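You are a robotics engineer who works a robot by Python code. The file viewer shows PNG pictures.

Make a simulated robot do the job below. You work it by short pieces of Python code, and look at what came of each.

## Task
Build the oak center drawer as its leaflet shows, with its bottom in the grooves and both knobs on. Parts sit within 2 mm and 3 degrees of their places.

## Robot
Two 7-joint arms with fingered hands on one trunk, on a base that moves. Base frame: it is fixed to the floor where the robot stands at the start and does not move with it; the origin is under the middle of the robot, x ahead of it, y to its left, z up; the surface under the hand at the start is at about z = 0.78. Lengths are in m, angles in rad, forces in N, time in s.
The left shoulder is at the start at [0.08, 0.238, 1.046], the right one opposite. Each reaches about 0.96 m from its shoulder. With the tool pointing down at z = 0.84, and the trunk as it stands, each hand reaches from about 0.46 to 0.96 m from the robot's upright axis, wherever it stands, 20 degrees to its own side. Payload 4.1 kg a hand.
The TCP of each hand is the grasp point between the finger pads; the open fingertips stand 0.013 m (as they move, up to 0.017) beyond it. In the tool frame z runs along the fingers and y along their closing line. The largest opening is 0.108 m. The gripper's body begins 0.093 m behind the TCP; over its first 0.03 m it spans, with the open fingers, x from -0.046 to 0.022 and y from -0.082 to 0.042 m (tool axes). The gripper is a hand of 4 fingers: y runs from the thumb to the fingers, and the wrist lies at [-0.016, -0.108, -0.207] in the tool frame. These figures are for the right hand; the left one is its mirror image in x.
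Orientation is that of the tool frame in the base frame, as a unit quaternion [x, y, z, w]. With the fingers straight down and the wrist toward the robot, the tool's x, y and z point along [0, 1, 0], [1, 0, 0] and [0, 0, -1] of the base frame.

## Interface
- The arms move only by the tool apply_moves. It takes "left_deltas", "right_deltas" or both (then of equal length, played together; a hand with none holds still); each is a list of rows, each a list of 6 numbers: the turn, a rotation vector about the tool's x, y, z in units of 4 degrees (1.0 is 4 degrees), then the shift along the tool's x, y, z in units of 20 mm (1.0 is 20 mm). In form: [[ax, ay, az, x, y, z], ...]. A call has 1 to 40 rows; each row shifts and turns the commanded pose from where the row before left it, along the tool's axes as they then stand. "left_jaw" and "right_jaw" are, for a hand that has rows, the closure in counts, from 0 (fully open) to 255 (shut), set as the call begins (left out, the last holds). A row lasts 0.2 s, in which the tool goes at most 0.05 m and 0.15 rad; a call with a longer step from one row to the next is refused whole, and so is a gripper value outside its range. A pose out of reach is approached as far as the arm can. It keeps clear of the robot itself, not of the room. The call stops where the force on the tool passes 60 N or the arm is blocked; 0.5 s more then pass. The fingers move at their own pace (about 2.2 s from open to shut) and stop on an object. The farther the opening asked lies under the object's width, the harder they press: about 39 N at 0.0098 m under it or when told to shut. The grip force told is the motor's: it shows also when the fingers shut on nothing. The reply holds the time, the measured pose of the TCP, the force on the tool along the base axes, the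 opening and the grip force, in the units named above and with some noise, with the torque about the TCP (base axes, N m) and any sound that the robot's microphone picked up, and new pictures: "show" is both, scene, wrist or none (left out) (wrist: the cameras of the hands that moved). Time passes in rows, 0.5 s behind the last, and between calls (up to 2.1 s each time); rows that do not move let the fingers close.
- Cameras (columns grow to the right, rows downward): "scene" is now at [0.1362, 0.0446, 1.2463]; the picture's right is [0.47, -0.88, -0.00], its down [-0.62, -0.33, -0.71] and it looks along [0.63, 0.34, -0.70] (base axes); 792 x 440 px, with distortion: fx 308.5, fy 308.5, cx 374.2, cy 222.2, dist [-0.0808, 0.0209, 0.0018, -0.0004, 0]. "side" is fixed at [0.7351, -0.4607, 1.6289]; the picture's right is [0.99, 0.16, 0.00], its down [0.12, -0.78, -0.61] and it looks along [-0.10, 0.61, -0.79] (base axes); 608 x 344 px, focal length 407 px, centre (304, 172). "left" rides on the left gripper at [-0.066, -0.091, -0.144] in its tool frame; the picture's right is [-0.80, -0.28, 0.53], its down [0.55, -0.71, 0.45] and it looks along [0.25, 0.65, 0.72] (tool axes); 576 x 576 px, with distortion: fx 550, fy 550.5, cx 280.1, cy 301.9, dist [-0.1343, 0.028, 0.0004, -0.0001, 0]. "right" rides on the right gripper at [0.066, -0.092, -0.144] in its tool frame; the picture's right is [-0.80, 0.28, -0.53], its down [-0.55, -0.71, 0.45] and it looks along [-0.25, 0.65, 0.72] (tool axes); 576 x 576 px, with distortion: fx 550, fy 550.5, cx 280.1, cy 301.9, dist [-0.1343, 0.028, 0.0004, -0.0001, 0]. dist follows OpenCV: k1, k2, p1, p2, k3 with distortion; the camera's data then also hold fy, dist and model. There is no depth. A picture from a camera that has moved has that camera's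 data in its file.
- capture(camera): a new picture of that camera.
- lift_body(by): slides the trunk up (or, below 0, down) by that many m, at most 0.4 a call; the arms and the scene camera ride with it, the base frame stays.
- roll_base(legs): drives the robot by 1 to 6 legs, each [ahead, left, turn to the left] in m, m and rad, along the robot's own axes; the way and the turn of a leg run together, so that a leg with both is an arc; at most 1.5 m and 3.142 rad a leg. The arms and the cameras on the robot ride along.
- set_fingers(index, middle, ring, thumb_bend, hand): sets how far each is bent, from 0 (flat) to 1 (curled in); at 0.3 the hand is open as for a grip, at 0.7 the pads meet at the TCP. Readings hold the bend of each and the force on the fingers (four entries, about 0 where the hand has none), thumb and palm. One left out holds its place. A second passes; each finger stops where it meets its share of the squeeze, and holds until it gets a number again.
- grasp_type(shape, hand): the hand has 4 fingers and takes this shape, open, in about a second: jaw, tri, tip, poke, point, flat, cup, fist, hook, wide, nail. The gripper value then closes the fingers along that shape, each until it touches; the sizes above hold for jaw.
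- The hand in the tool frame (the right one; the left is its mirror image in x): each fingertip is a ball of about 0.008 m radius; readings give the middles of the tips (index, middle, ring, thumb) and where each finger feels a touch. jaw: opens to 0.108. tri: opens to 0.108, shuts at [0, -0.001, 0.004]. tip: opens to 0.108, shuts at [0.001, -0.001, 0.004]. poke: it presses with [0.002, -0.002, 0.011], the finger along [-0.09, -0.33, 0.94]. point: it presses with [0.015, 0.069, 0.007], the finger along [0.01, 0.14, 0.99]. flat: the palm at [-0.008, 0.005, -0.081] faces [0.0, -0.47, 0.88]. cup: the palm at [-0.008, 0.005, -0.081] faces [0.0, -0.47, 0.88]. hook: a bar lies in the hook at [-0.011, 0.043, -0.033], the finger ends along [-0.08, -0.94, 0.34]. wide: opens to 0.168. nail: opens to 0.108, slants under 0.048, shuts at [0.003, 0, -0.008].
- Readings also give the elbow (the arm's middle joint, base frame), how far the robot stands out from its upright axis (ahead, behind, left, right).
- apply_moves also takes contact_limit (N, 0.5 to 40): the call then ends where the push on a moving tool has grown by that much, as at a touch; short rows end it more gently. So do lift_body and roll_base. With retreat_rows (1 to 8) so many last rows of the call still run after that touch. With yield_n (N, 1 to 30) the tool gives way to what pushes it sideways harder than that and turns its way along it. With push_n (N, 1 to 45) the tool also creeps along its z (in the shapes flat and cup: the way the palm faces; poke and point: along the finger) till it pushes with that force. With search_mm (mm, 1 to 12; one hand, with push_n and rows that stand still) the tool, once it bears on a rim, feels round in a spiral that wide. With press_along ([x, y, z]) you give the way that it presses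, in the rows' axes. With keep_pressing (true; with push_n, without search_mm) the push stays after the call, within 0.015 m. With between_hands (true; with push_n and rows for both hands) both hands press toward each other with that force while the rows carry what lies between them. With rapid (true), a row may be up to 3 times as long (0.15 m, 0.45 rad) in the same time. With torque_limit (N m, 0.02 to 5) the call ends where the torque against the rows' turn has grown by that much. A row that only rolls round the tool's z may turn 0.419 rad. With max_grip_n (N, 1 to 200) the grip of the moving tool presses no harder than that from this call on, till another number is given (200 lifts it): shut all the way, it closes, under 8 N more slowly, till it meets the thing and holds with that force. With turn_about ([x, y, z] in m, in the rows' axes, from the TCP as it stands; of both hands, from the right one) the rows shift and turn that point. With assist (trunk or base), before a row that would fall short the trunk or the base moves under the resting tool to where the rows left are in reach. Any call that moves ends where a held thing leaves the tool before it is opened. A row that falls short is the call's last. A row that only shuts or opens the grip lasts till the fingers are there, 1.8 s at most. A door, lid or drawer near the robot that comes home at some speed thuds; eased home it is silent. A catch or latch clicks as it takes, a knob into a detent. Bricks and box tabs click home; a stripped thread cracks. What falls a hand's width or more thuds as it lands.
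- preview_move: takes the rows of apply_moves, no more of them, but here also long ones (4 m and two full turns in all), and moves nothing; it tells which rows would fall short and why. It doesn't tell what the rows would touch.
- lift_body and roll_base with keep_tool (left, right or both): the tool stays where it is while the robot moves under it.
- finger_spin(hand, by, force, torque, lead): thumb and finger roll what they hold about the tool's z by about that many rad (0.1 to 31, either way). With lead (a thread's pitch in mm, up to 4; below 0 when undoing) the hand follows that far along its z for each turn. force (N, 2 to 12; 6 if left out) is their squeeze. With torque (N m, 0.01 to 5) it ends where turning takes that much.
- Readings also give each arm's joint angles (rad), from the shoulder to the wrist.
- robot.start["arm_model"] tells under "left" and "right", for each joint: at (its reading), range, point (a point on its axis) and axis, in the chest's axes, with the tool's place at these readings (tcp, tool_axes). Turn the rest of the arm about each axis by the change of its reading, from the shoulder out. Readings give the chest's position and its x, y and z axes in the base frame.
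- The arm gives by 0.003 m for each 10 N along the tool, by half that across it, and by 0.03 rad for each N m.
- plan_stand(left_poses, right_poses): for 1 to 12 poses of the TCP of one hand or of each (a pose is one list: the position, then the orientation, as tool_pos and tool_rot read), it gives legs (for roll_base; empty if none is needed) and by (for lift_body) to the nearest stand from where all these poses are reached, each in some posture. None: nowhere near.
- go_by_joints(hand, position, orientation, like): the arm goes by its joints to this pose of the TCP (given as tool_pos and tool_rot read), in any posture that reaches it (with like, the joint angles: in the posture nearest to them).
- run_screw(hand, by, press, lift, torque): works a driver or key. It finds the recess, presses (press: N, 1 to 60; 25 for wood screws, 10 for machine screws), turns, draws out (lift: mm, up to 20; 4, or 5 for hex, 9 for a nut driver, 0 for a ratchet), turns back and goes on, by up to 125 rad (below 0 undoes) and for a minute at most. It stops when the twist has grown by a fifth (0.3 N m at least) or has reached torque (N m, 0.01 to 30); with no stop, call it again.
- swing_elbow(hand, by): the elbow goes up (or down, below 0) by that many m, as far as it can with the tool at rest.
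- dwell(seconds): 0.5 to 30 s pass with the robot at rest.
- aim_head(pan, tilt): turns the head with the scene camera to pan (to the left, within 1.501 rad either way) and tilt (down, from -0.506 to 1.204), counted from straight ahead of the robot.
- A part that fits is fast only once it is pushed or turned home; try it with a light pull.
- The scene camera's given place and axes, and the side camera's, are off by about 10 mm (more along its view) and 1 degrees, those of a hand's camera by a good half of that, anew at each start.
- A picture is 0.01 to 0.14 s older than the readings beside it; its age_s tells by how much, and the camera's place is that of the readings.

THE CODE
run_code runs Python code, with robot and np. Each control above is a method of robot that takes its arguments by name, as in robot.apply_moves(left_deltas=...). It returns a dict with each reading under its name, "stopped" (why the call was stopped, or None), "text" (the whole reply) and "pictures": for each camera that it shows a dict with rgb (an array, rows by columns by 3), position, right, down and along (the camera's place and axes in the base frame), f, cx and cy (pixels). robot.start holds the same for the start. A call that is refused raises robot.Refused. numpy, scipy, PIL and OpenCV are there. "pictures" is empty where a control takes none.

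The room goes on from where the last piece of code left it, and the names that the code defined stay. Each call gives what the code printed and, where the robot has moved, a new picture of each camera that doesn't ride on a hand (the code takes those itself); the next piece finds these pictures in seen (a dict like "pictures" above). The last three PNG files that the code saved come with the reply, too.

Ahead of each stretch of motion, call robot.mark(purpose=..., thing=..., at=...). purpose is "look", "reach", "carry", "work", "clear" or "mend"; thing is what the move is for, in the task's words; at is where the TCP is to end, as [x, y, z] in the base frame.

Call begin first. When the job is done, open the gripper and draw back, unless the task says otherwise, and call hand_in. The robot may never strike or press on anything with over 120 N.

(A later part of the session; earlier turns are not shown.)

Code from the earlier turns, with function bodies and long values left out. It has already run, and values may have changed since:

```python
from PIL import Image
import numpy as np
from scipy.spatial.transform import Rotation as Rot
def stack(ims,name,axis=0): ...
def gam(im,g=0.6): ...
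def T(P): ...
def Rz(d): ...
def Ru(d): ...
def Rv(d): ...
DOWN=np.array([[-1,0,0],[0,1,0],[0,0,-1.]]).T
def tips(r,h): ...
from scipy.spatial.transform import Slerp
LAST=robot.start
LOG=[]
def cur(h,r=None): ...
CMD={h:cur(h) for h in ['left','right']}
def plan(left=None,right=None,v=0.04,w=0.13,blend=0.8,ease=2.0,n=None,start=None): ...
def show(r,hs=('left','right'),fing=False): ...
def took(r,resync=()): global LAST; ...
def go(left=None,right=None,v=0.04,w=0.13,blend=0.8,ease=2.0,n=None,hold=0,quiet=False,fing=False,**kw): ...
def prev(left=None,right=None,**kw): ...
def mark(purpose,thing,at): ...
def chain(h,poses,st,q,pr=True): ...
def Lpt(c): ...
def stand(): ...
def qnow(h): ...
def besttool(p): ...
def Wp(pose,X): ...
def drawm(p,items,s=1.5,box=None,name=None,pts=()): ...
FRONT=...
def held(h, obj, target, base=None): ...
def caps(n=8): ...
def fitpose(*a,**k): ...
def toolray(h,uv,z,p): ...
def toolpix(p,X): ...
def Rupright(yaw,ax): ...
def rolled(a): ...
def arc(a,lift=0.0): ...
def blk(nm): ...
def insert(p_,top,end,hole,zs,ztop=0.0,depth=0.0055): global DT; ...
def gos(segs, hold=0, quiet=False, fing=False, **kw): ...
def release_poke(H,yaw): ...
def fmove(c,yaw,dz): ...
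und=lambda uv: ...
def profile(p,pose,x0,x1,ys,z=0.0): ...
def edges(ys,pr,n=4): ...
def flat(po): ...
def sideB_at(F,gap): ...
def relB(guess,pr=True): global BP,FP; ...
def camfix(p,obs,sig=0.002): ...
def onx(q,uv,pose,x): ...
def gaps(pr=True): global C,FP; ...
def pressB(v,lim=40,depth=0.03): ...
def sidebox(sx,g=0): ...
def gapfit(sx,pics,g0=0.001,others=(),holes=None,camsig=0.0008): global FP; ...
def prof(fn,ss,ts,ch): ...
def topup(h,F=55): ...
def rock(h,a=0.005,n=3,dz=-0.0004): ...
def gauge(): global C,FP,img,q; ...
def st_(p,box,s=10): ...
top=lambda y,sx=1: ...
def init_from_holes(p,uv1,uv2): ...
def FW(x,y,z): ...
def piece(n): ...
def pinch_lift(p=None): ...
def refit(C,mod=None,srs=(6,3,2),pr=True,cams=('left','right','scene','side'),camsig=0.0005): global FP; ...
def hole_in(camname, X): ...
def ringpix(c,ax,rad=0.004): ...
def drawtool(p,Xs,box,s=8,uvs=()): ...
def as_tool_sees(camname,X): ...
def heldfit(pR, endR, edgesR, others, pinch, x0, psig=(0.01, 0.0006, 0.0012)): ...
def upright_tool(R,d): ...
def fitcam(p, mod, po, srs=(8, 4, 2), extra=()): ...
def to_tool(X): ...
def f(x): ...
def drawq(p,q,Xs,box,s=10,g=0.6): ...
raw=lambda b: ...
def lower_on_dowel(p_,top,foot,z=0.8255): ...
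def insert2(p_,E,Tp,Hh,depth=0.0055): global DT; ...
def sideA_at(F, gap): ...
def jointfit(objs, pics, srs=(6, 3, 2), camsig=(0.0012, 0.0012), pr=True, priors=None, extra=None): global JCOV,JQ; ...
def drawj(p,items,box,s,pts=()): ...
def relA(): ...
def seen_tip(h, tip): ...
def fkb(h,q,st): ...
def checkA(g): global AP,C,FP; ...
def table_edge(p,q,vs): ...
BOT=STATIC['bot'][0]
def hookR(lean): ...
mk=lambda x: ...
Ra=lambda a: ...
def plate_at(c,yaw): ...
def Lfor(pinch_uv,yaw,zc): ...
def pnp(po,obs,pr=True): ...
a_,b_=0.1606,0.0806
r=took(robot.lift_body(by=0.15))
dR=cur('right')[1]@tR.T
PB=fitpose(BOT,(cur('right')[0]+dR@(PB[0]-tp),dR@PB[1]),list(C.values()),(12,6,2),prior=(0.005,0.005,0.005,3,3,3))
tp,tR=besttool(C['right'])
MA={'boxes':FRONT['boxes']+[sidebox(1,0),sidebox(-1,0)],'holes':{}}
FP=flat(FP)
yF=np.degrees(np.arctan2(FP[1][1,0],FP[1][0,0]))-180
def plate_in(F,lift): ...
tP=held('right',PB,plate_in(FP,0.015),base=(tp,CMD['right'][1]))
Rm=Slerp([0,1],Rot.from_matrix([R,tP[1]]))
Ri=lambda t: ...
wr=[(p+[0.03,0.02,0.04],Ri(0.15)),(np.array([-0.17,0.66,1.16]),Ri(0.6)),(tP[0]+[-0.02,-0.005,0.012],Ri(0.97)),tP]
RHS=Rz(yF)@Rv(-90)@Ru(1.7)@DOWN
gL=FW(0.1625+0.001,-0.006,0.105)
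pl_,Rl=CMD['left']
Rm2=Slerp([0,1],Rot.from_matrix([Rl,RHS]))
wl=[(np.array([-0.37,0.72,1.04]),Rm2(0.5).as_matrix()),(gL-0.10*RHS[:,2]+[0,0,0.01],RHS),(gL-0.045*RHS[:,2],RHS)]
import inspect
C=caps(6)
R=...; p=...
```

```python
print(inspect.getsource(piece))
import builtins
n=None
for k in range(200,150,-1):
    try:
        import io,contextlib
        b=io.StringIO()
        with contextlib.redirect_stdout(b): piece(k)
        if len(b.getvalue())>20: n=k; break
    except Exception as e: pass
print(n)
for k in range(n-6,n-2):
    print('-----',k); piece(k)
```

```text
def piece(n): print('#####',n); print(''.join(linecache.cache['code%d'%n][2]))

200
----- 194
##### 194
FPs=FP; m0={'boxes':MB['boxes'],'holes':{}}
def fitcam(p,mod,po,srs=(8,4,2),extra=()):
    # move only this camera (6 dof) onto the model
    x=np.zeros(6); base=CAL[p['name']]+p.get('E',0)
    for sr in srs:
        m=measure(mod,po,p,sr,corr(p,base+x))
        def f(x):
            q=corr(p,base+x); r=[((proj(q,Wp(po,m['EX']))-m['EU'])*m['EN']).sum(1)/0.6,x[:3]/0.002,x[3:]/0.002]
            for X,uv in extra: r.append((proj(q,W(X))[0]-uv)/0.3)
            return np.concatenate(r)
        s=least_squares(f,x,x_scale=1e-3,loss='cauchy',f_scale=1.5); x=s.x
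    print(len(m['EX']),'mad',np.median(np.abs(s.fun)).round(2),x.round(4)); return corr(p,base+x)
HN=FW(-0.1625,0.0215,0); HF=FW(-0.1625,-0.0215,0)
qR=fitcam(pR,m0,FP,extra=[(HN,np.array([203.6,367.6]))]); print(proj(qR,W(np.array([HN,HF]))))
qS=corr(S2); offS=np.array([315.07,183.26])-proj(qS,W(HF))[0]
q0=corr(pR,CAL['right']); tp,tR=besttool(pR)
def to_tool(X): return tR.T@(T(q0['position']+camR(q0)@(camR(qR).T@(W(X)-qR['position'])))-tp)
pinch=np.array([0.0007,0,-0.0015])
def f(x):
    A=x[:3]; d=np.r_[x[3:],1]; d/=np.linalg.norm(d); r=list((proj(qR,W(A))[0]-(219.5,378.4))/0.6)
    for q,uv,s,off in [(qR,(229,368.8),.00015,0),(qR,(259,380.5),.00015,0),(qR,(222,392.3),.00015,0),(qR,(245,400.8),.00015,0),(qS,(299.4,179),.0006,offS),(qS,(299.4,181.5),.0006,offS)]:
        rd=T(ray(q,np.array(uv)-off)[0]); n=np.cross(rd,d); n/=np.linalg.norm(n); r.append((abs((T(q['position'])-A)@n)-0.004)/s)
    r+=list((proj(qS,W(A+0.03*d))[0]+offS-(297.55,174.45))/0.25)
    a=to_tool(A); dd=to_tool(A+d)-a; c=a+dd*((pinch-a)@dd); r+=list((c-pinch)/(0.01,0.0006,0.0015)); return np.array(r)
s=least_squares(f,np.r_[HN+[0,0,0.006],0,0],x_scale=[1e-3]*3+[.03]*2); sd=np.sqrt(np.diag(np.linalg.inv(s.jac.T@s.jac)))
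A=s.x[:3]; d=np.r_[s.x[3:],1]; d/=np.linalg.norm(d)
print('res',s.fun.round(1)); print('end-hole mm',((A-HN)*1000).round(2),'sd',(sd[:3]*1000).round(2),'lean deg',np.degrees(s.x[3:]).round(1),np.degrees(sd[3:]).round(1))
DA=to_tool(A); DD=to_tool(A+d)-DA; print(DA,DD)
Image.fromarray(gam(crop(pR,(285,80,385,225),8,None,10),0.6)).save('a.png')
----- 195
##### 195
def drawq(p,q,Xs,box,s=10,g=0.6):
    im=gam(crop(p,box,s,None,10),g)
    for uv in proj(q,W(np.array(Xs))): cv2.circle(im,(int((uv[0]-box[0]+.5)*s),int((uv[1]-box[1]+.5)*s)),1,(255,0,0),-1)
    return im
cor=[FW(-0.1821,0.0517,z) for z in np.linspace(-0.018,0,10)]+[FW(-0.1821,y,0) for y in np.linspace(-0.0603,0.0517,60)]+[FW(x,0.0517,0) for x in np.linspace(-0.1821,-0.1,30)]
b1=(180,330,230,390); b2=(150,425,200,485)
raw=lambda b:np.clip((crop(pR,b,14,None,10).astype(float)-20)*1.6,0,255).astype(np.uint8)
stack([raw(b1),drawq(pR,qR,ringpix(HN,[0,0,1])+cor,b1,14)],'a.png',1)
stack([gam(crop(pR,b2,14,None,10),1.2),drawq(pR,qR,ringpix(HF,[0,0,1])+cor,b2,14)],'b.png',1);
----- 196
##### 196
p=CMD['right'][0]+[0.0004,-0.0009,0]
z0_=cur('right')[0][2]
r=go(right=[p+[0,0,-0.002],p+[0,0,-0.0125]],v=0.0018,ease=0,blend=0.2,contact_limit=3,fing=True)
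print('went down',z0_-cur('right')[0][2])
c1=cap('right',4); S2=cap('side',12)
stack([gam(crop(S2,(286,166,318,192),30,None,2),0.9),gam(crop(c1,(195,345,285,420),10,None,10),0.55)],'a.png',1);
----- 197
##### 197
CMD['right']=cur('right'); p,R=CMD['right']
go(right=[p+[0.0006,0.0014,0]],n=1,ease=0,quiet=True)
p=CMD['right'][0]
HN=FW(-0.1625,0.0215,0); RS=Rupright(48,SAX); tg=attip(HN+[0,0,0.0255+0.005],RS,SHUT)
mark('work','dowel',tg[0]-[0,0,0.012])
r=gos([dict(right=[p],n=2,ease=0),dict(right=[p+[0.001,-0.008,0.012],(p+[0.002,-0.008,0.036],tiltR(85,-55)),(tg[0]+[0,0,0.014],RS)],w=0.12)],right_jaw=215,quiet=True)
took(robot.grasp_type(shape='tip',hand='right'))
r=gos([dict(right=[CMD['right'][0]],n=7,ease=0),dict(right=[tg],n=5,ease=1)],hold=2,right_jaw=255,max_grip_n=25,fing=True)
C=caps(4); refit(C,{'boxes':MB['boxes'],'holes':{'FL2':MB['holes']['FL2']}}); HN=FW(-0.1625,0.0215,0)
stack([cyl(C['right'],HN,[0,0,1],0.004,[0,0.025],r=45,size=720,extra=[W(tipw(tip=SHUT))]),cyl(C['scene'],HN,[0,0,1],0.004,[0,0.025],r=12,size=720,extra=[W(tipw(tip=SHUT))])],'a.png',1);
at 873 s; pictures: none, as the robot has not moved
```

```python
p,R=CMD['left']
mark('mend','bottom',p-0.035*R[:,2])
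r=go(left=[p-0.035*R[:,2]],v=0.012,ease=1.5,hold=1,fing=True); show(r,['right'],True)
C=caps(4); tp,tR=besttool(C['right'])
P0=(tp+tR@np.array([0.0004,-0.0004,0.0585]),tR@np.array([[1,0,0],[0,0,1],[0,-1,0.]]).T)
print(P0[1].round(2),PB[1].round(2))
PB=fitpose(BOT,P0,list(C.values()),(25,12,6,2),prior=(0.005,0.005,0.005,5,5,5))
print('plate in right tool',tR.T@(PB[0]-tp),np.degrees(Rot.from_matrix(tR.T@PB[1]@np.array([[1,0,0],[0,0,1],[0,-1,0.]])).as_rotvec()))
stack([drawm(C['left'],[(BOT,PB)],s=1.3),drawm(C['right'],[(BOT,PB)],s=1.3)],'a.png',1);
```

```text
left p [-0.4091  0.7434  1.1811] d(mm) [ 0.6 -2.3  2.1] dR [-0.1  0.1  0.3] F [0.3 0.7 0.6] M [-0.    0.02 -0.01] w 0.0456 g 0.1
   ff [0.0, 0.0, 0.0, 0.0, 0.0, 0.0] tips [[-0.0082, 0.0301, 0.0041], [0.0096, 0.0293, 0.0042], [0.0273, 0.0298, -0.0001], [0.0031, -0.0305, 0.0029]] bend [0.53, 0.54, 0.54, 0.53]
  | right_touch: [[0.0095, 0.0023, 0.0043], [-0.0086, 0.0014, 0.0018], [-0.0272, -0.0001, -0.002], [0.0012, -0.0005, 0.002]] | left joints allow a turn about the tool's z of: [0.175, -1.222] | stops so far: 4, the hardest at 68 N
right p [-0.3257  0.5841  1.1025] d(mm) [ 1.1  0.1 -1.3] dR [ 0.4  0.2 -0.4] F [ 0.9  0.1 -1.1] M [-0.04 -0.02  0.01] w 0.0 g 39.5
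   ff [22.9, 8.0, 3.3, 0.0, 34.1, 0.0] tips [[0.0094, 0.0075, 0.0054], [-0.0096, 0.0055, 0.0026], [-0.0272, 0.0062, -0.0017], [0.0017, -0.0058, 0.0015]] bend [0.7, 0.71, 0.71, 0.7]
  | right_touch: [[0.0095, 0.0023, 0.0043], [-0.0086, 0.0014, 0.0018], [-0.0272, -0.0001, -0.002], [0.0012, -0.0005, 0.002]] | left joints allow a turn about the tool's z of: [0.175, -1.222] | stops so far: 4, the hardest at 68 N
[[ 0.19  0.07  0.98]
 [-0.97  0.16  0.18]
 [-0.14 -0.98  0.1 ]] [[ 0.33  0.2   0.92]
 [-0.94  0.12  0.32]
 [-0.05 -0.97  0.23]]
fit [-0.3145  0.583   1.0457] rot [-57.74  63.02 -60.94] sd [0.26 0.54 0.44] [0.13 0.06 0.08]
    left 36 edge mad 0.06 holes  cam [0.1 0.  0. ]
    right 75 edge mad 0.20 holes  cam [ 0.1  0.  -0.1]
    scene 23 edge mad 0.10 holes  cam [-0.1 -0.   0. ]
    side 1 edge mad 0.25 holes  cam [-0. -0.  0.]
plate in right tool [ 0.012  -0.0054  0.0579] [ 4.4444 -1.4875  4.2613]
at 875 s; pictures: scene, side, a.png
```

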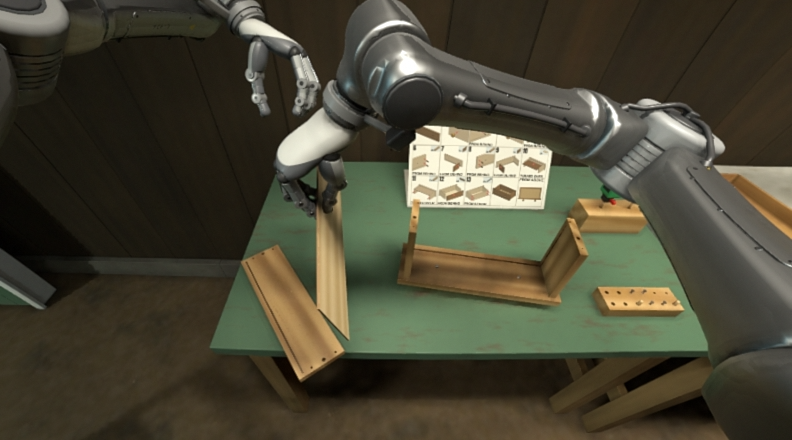

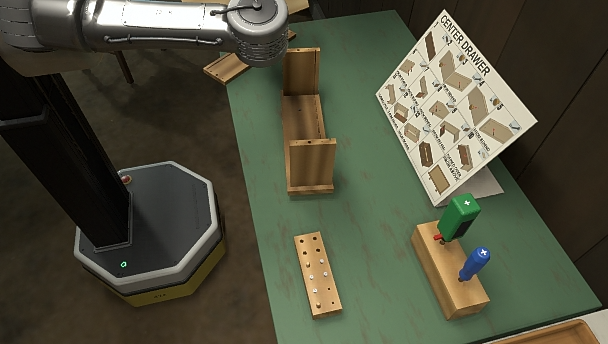

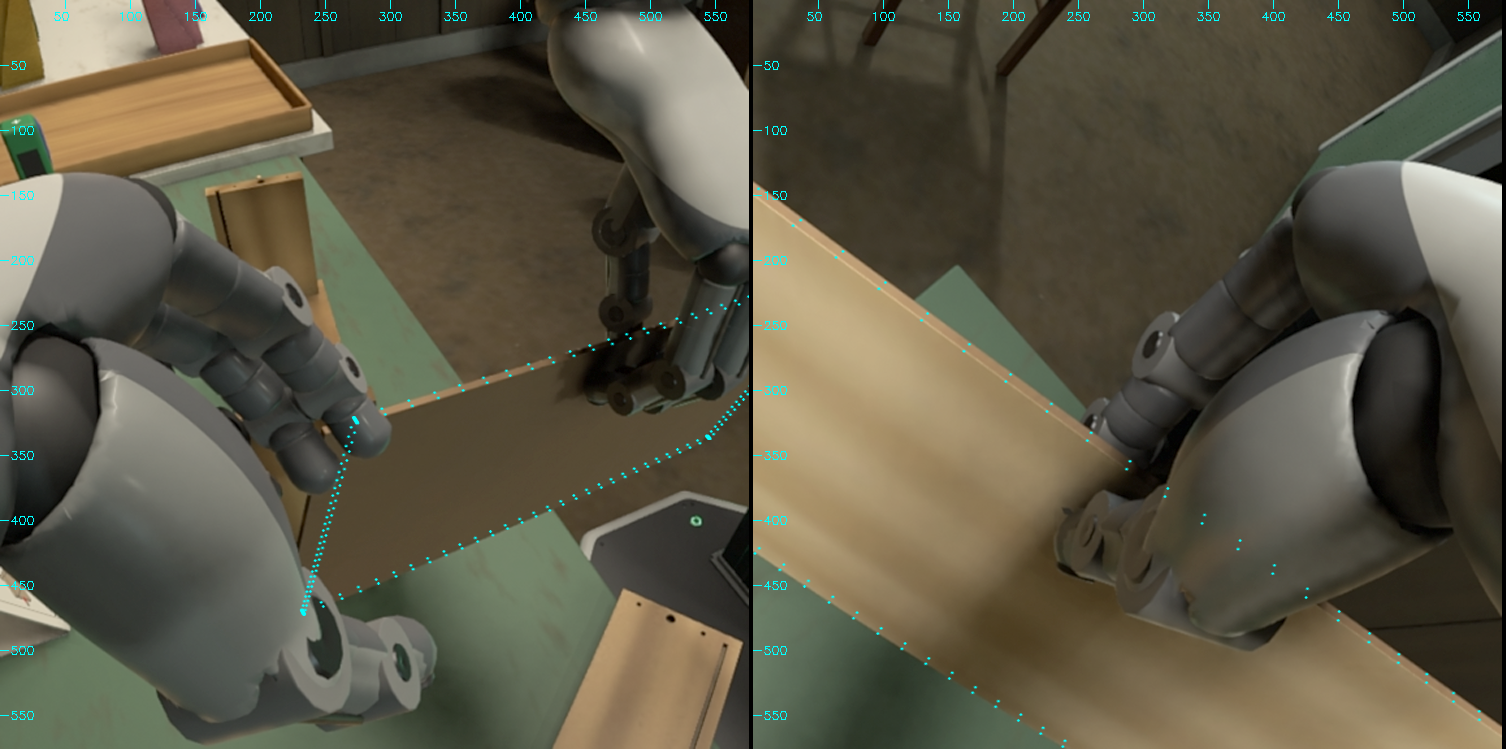

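```python
PB1=(PB[0]-0.013*PB[1][:,0],PB[1])
PB=fitpose(BOT,PB1,list(C.values()),(12,6,2),prior=(0.005,0.005,0.005,5,5,5))
def inhand(): print('plate in right tool',(tR.T@(PB[0]-tp)).round(4),np.degrees(Rot.from_matrix(tR.T@PB[1]@np.array([[1,0,0],[0,0,1],[0,-1,0.]])).as_rotvec()).round(2))
inhand()
stack([drawm(C['left'],[(BOT,PB)],s=1.3),drawm(C['right'],[(BOT,PB)],s=1.3)],'a.png',1)
Image.fromarray(drawm(C['scene'],[(BOT,PB),(MA,FP)],s=2.2)).save('b.png')
print(FP, MA['boxes'])
```

```text
fit [-0.3159  0.5945  1.048 ] rot [-57.87  62.93 -60.96] sd [0.25 0.44 0.37] [0.12 0.06 0.08]
    left 36 edge mad 0.10 holes  cam [0.1 0.  0.1]
    right 75 edge mad 0.24 holes  cam [ 0.1  0.  -0.1]
    scene 25 edge mad 0.10 holes  cam [-0.1 -0.  -0. ]
    side 2 edge mad 0.35 holes  cam [-0. -0.  0.]
plate in right tool [ 0.0002 -0.0064  0.0574] [ 4.41 -1.38  4.18]
(array([-0.0068,  0.6711,  0.8243]), array([[-0.987, -0.161,  0.   ],
       [ 0.161, -0.987,  0.   ],
       [ 0.   ,  0.   ,  1.   ]])) [((-0.1821, -0.0603, -0.018), (0.1821, 0.0517, 0)), ((0.155, -0.05675, 0), (0.17, 0.043750000000000004, 0.1505)), ((-0.17, -0.05675, 0), (-0.155, 0.043750000000000004, 0.1505))]
at 875 s; pictures: a.png, b.png
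```

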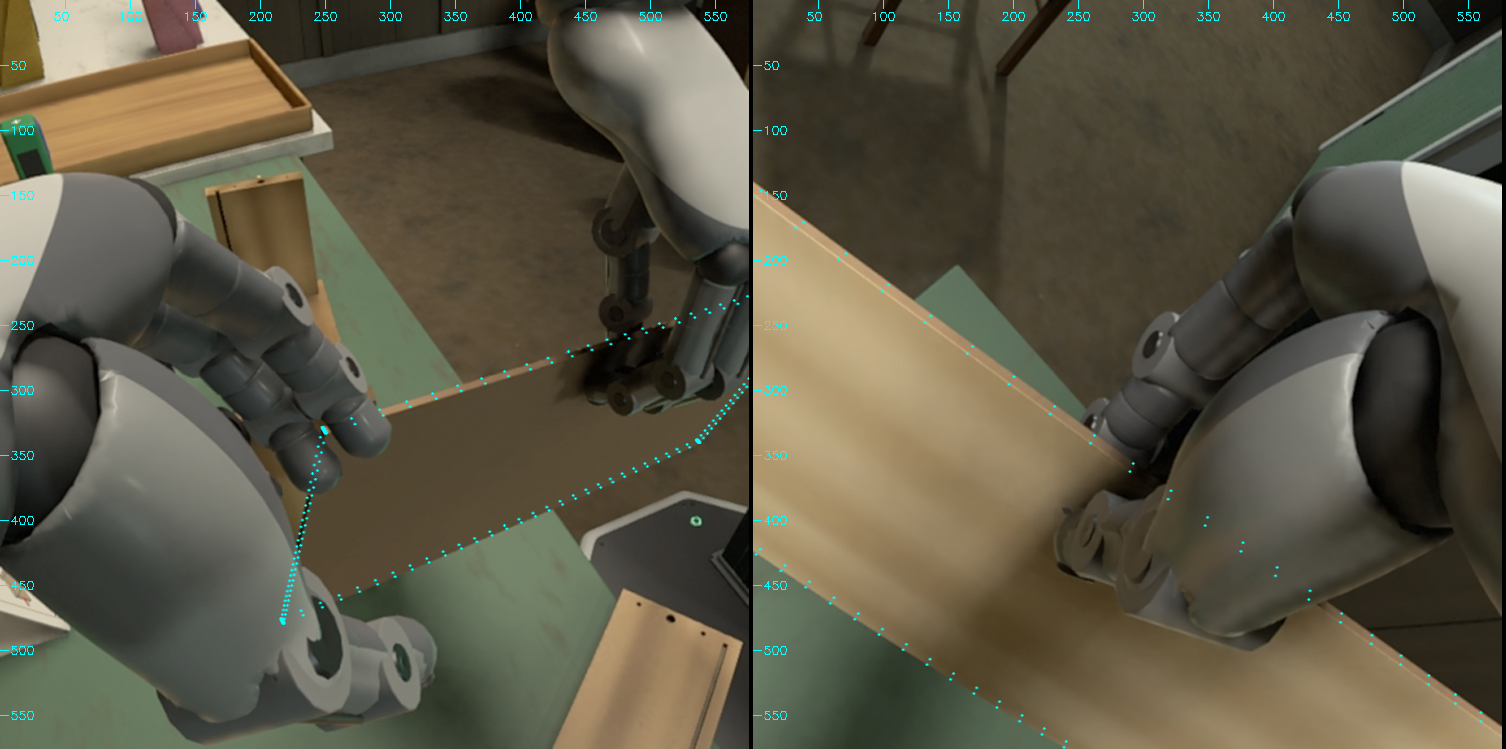

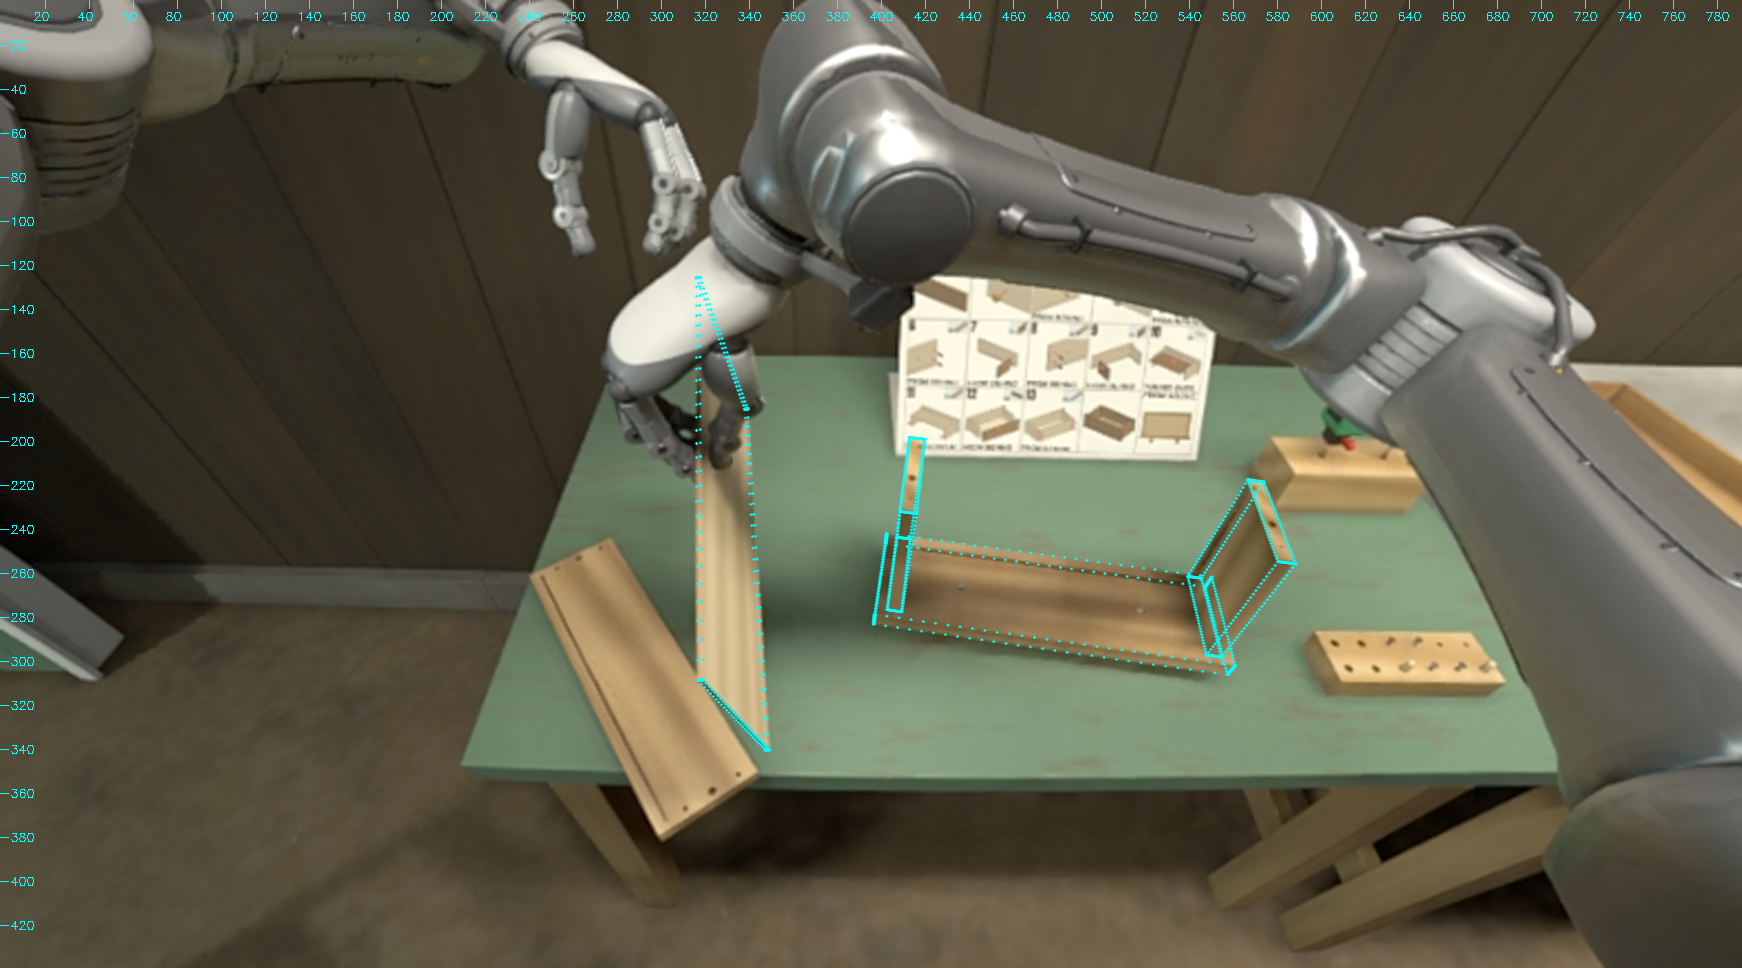

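```python
tP=held('right',PB,plate_in(FP,0.015),base=(tp,CMD['right'][1])); print(tP)
p,R=CMD['right']; Rm=Slerp([0,1],Rot.from_matrix([R,tP[1]])); Ri=lambda t:Rm(t).as_matrix()
wr=[(p+[0.035,0.015,0.035],Ri(0.18)),(np.array([-0.17,0.66,1.15]),Ri(0.62)),(tP[0]+[-0.02,-0.005,0.012],Ri(0.97)),tP]
print(gL,RHS.round(2))
pl_,Rl=CMD['left']; Rm2=Slerp([0,1],Rot.from_matrix([Rl,RHS]))
wl=[(pl_+[-0.02,0.0,-0.01],Rm2(0.2).as_matrix()),(np.array([-0.385,0.735,1.04]),Rm2(0.65).as_matrix()),(gL-0.10*RHS[:,2]+[0,0,0.01],RHS),(gL-0.045*RHS[:,2],RHS)]
pl=plan(left=wl,right=wr,v=0.035,w=0.12)
rel=(R.T@(PB[0]-tp),R.T@PB[1])
G=np.array([[x,y,0] for x in np.linspace(-a_,a_,17) for y in np.linspace(-b_,b_,9)])
hb=np.array([[x,y,z] for x in(-0.025,0.05) for y in(-0.09,0,0.1) for z in(-0.14,-0.07,0.01)])
for k,(a,Ra,b,Rb) in enumerate(zip(*pl['right'],*pl['left'])):
    X=a+Ra@rel[0]+G@(Ra@rel[1]).T; H=b+hb@Rb.T
    print(k,a.round(3),'low %.3f'%X[:,2].min(),'L',b.round(3),'gap %.3f'%np.linalg.norm(X[:,None]-H[None],axis=2).min())
prev(left=wl,right=wr,v=0.035,w=0.12); prev(left=wl+[gL],right=wr+[tP[0]-[0,0,0.17]],v=0.035,w=0.12)
chain('right',[('now',)+CMD['right']]+[('w',)+w for w in wr]+[('dn',tP[0]-[0,0,0.17],tP[1])],stand(),qnow('right'))
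chain('left',[('now',)+CMD['left']]+[('w',)+w for w in wl],stand(),qnow('left'));
```

```text
(array([0.0018, 0.7158, 1.1277]), array([[-0.9967,  0.0793, -0.02  ],
       [ 0.0775,  0.994 ,  0.0777],
       [ 0.0261,  0.0759, -0.9968]]))
[-0.1672  0.7034  0.9293] [[-0.    0.13  0.99]
 [ 0.    0.99 -0.13]
 [-1.    0.   -0.  ]]
0 [-0.327  0.584  1.104] low 0.941 L [-0.41   0.746  1.179] gap 0.050
1 [-0.324  0.585  1.107] low 0.944 L [-0.411  0.746  1.178] gap 0.043
2 [-0.315  0.589  1.115] low 0.952 L [-0.416  0.746  1.176] gap 0.028
3 [-0.303  0.594  1.126] low 0.963 L [-0.422  0.746  1.172] gap 0.036
4 [-0.29   0.6    1.135] low 0.972 L [-0.425  0.745  1.165] gap 0.063
5 [-0.275  0.607  1.14 ] low 0.977 L [-0.423  0.744  1.151] gap 0.090
6 [-0.259  0.615  1.142] low 0.980 L [-0.417  0.743  1.133] gap 0.116
7 [-0.243  0.624  1.143] low 0.982 L [-0.411  0.741  1.114] gap 0.140
8 [-0.226  0.632  1.145] low 0.985 L [-0.404  0.74   1.096] gap 0.161
9 [-0.21   0.64   1.146] low 0.988 L [-0.398  0.738  1.077] gap 0.178
10 [-0.193  0.648  1.148] low 0.991 L [-0.391  0.736  1.058] gap 0.170
11 [-0.175  0.657  1.149] low 0.994 L [-0.379  0.734  1.039] gap 0.145
12 [-0.153  0.665  1.149] low 0.996 L [-0.362  0.731  1.021] gap 0.120
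13 [-0.128  0.674  1.147] low 0.996 L [-0.34   0.728  1.002] gap 0.099
14 [-0.103  0.683  1.145] low 0.997 L [-0.318  0.725  0.983] gap 0.087
15 [-0.077  0.691  1.144] low 0.998 L [-0.296  0.721  0.965] gap 0.074
16 [-0.051  0.7    1.141] low 0.998 L [-0.272  0.718  0.948] gap 0.063
17 [-0.025  0.708  1.137] low 0.996 L [-0.244  0.714  0.937] gap 0.061
18 [-0.005  0.714  1.13 ] low 0.991 L [-0.22   0.71   0.931] gap 0.063
19 [0.002 0.716 1.128] low 0.989 L [-0.212  0.709  0.929] gap 0.064
19 rows: every row is in reach
left fingertips at the last pose, as now bent (base frame): [[0.596, 0.48, 0.938], [0.595, 0.479, 0.921], [0.595, 0.483, 0.903], [0.537, 0.464, 0.927]]
right fingertips at the last pose, as now bent (base frame): [[0.659, 0.29, 1.124], [0.664, 0.271, 1.125], [0.669, 0.255, 1.13], [0.649, 0.279, 1.126]]
23 rows: every row is in reach
left fingertips at the last pose, as now bent (base frame): [[0.609, 0.436, 0.938], [0.608, 0.436, 0.921], [0.607, 0.44, 0.903], [0.55, 0.42, 0.927]]
right fingertips at the last pose, as now bent (base frame): [[0.661, 0.291, 0.954], [0.666, 0.273, 0.955], [0.671, 0.256, 0.96], [0.651, 0.28, 0.955]]
  now          [ 1.41  0.61 -0.96  2.14  1.54 -1.29 -0.02] err 0.0000 0.0000 elbow [0.09 0.57 1.22]
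  w            [ 1.52  0.8  -1.05  2.23  1.48 -1.18  0.33] err 0.0000 0.0000 elbow [0.14 0.55 1.28]
  w            [ 1.47  1.08 -1.11  2.35  1.18 -1.27  1.03] err 0.0000 0.0000 elbow [0.23 0.49 1.3 ]
  w            [ 1.39  1.33 -1.16  2.31  1.05 -1.36  1.41] err 0.0000 0.0000 elbow [0.29 0.42 1.3 ]
  w            [ 1.36  1.35 -1.18  2.3   1.02 -1.34  1.43] err 0.0000 0.0000 elbow [0.3  0.41 1.3 ]
  dn           [ 0.98  1.22 -1.25  2.24  0.56 -1.24  1.53] err 0.0000 0.0000 elbow [0.3  0.41 1.18]
  now          [ 1.78  0.75 -2.08  0.75 -0.09  1.8   1.83] err 0.0001 0.0001 elbow [-0.6   0.55  1.34]
  w            [ 1.58  0.87 -1.78  0.81 -0.11  1.71  2.1 ] err 0.0001 0.0001 elbow [-0.65  0.54  1.29]
  w            [ 1.14  1.04 -1.59  1.37  0.23  0.98  2.21] err 0.0000 0.0001 elbow [-0.75  0.47  1.18]
  w            [ 0.58  0.78 -1.08  1.77  0.75  0.19  1.71] err 0.0000 0.0000 elbow [-0.72  0.39  1.  ]
  w            [ 0.54  0.64 -1.01  1.78  0.88  0.06  1.49] err 0.0000 0.0000 elbow [-0.67  0.39  0.96]
at 875 s; pictures: scene, side
```

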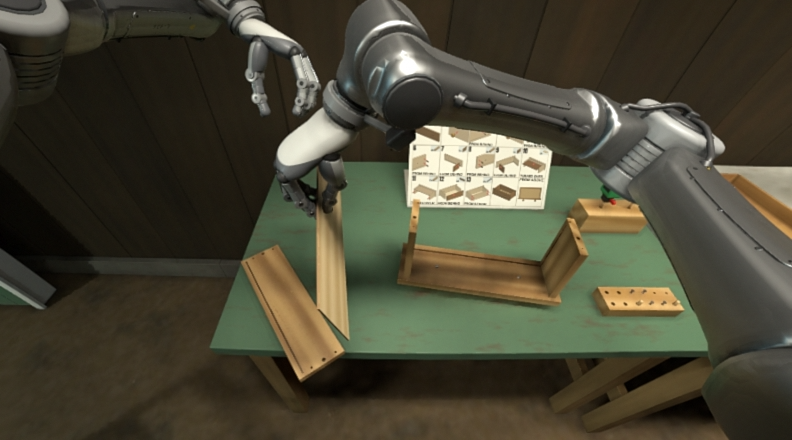

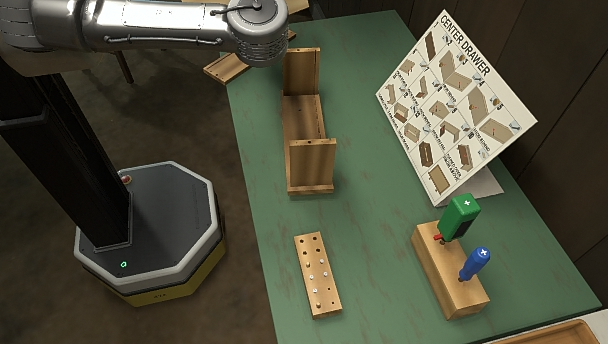

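```python
wr=[(p+[0.035,0.015,0.035],Ri(0.18)),(np.array([-0.17,0.66,1.158]),Ri(0.62)),(tP[0]+[-0.02,-0.005,0.015],Ri(0.97)),tP]
mark('carry','bottom',tP[0])
r=go(left=wl,right=wr,v=0.03,w=0.10,ease=3,fing=True)
if not r['stopped']: took(robot.grasp_type(shape='wide',hand='left'))
C=caps(5); tp,tR=besttool(C['right']); show(LAST,['left','right'],True)
P0=(tp+tR@rel[0],tR@rel[1])
PB,F2=jointfit([(BOT,P0),(MA,FP)],list(C.values()),srs=(12,6,3,2),priors=[(0.004,0.004,0.004,4,4,4),(0.003,0.003,0.0005,0.3,0.3,1.5)])
inhand(); print(F2,FP)
stack([drawj(C['left'],[(BOT,PB),(MA,F2)],(0,0,576,576),1.5),drawj(C['right'],[(BOT,PB),(MA,F2)],(0,0,576,576),1.5)],'a.png',1);
```

```text
left p [-0.212  0.707  0.93 ] d(mm) [-0.2 -2.3  0.7] dR [0.  0.1 0.2] F [ 0.  -1.2  0. ] M [-0.01  0.04 -0.01] w 0.0456 g 0.0
   ff [0.0, 0.0, 0.1, 0.0, 0.0, 0.0] tips [[-0.0082, 0.0301, 0.0041], [0.0096, 0.0293, 0.0042], [0.0273, 0.0298, -0.0001], [0.0031, -0.0305, 0.0029]] bend [0.53, 0.54, 0.54, 0.53]
right p [0.0035 0.7133 1.1285] d(mm) [ 1.7 -2.6  0.8] dR [ 0.3  0.  -0.3] F [ 0.5  1.  -1.6] M [-0.03 -0.02  0.  ] w 0.0 g 38.8
   ff [23.3, 7.7, 4.2, 0.0, 35.3, 0.0] tips [[0.0092, 0.0067, 0.0035], [-0.0096, 0.0055, 0.0026], [-0.0287, 0.0064, -0.0008], [0.0017, -0.0058, 0.0015]] bend [0.7, 0.71, 0.71, 0.7]
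  | right_touch: [[0.01, 0.0016, 0.0033], [-0.0088, 0.0005, 0.0019], [-0.0282, 0.0011, -0.0007], [0.0011, -0.0012, 0.0016]] | left joints allow a turn about the tool's z of: [0.0, -3.316] | right joints allow a turn about the tool's z of: [1.745, -4.189] | stops so far: 4, the hardest at 68 N
left p [-0.2119  0.7073  0.9297] d(mm) [-0.1 -2.   0.4] dR [0.  0.1 0.2] F [ 0.2 -0.2 -0.5] M [-0.03  0.01  0.01] w 0.1646 g 0.0
   ff [0.0, 0.0, 0.1, 0.0, 0.0, 0.0] tips [[-0.0079, 0.0898, -0.0175], [0.0087, 0.0865, -0.0152], [0.0281, 0.0889, -0.02], [0.0091, -0.0882, -0.0147]] bend [0.13, 0.17, 0.13, 0.0]
right p [0.0035 0.7134 1.1285] d(mm) [ 1.8 -2.5  0.8] dR [ 0.3  0.  -0.3] F [-0.6  0.1 -1. ] M [0.01 0.02 0.01] w 0.0 g 38.8
   ff [23.5, 7.2, 4.3, 0.0, 34.9, 0.0] tips [[0.0092, 0.0067, 0.0035], [-0.0096, 0.0055, 0.0026], [-0.0287, 0.0064, -0.0008], [0.0017, -0.0058, 0.0015]] bend [0.7, 0.71, 0.71, 0.7]
  | right_touch: [[0.0107, 0.002, 0.0035], [-0.0097, 0.0015, 0.0016], [-0.0269, 0.0009, -0.0015], [0.0005, -0.001, 0.002]] | stops so far: 4, the hardest at 68 N
 obj 0 left 3 0 mad 0.05; obj 1 left 76 0 mad 0.20; obj 0 right 89 0 mad 0.07; obj 1 right 17 0 mad 0.07; obj 0 scene 27 0 mad 0.12; obj 1 scene 117 0 mad 0.13; obj 0 side 7 0 mad 0.04; obj 1 side 43 0 mad 0.16;
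plate in right tool [ 0.0001 -0.0071  0.0579] [5.31 0.16 2.93]
(array([-0.0067,  0.6711,  0.8243]), array([[-0.9865, -0.1637, -0.001 ],
       [ 0.1637, -0.9864,  0.0115],
       [-0.0029,  0.0112,  0.9999]])) (array([-0.0068,  0.6711,  0.8243]), array([[-0.987, -0.161,  0.   ],
       [ 0.161, -0.987,  0.   ],
       [ 0.   ,  0.   ,  1.   ]]))
at 882 s; pictures: scene, side, a.png
```

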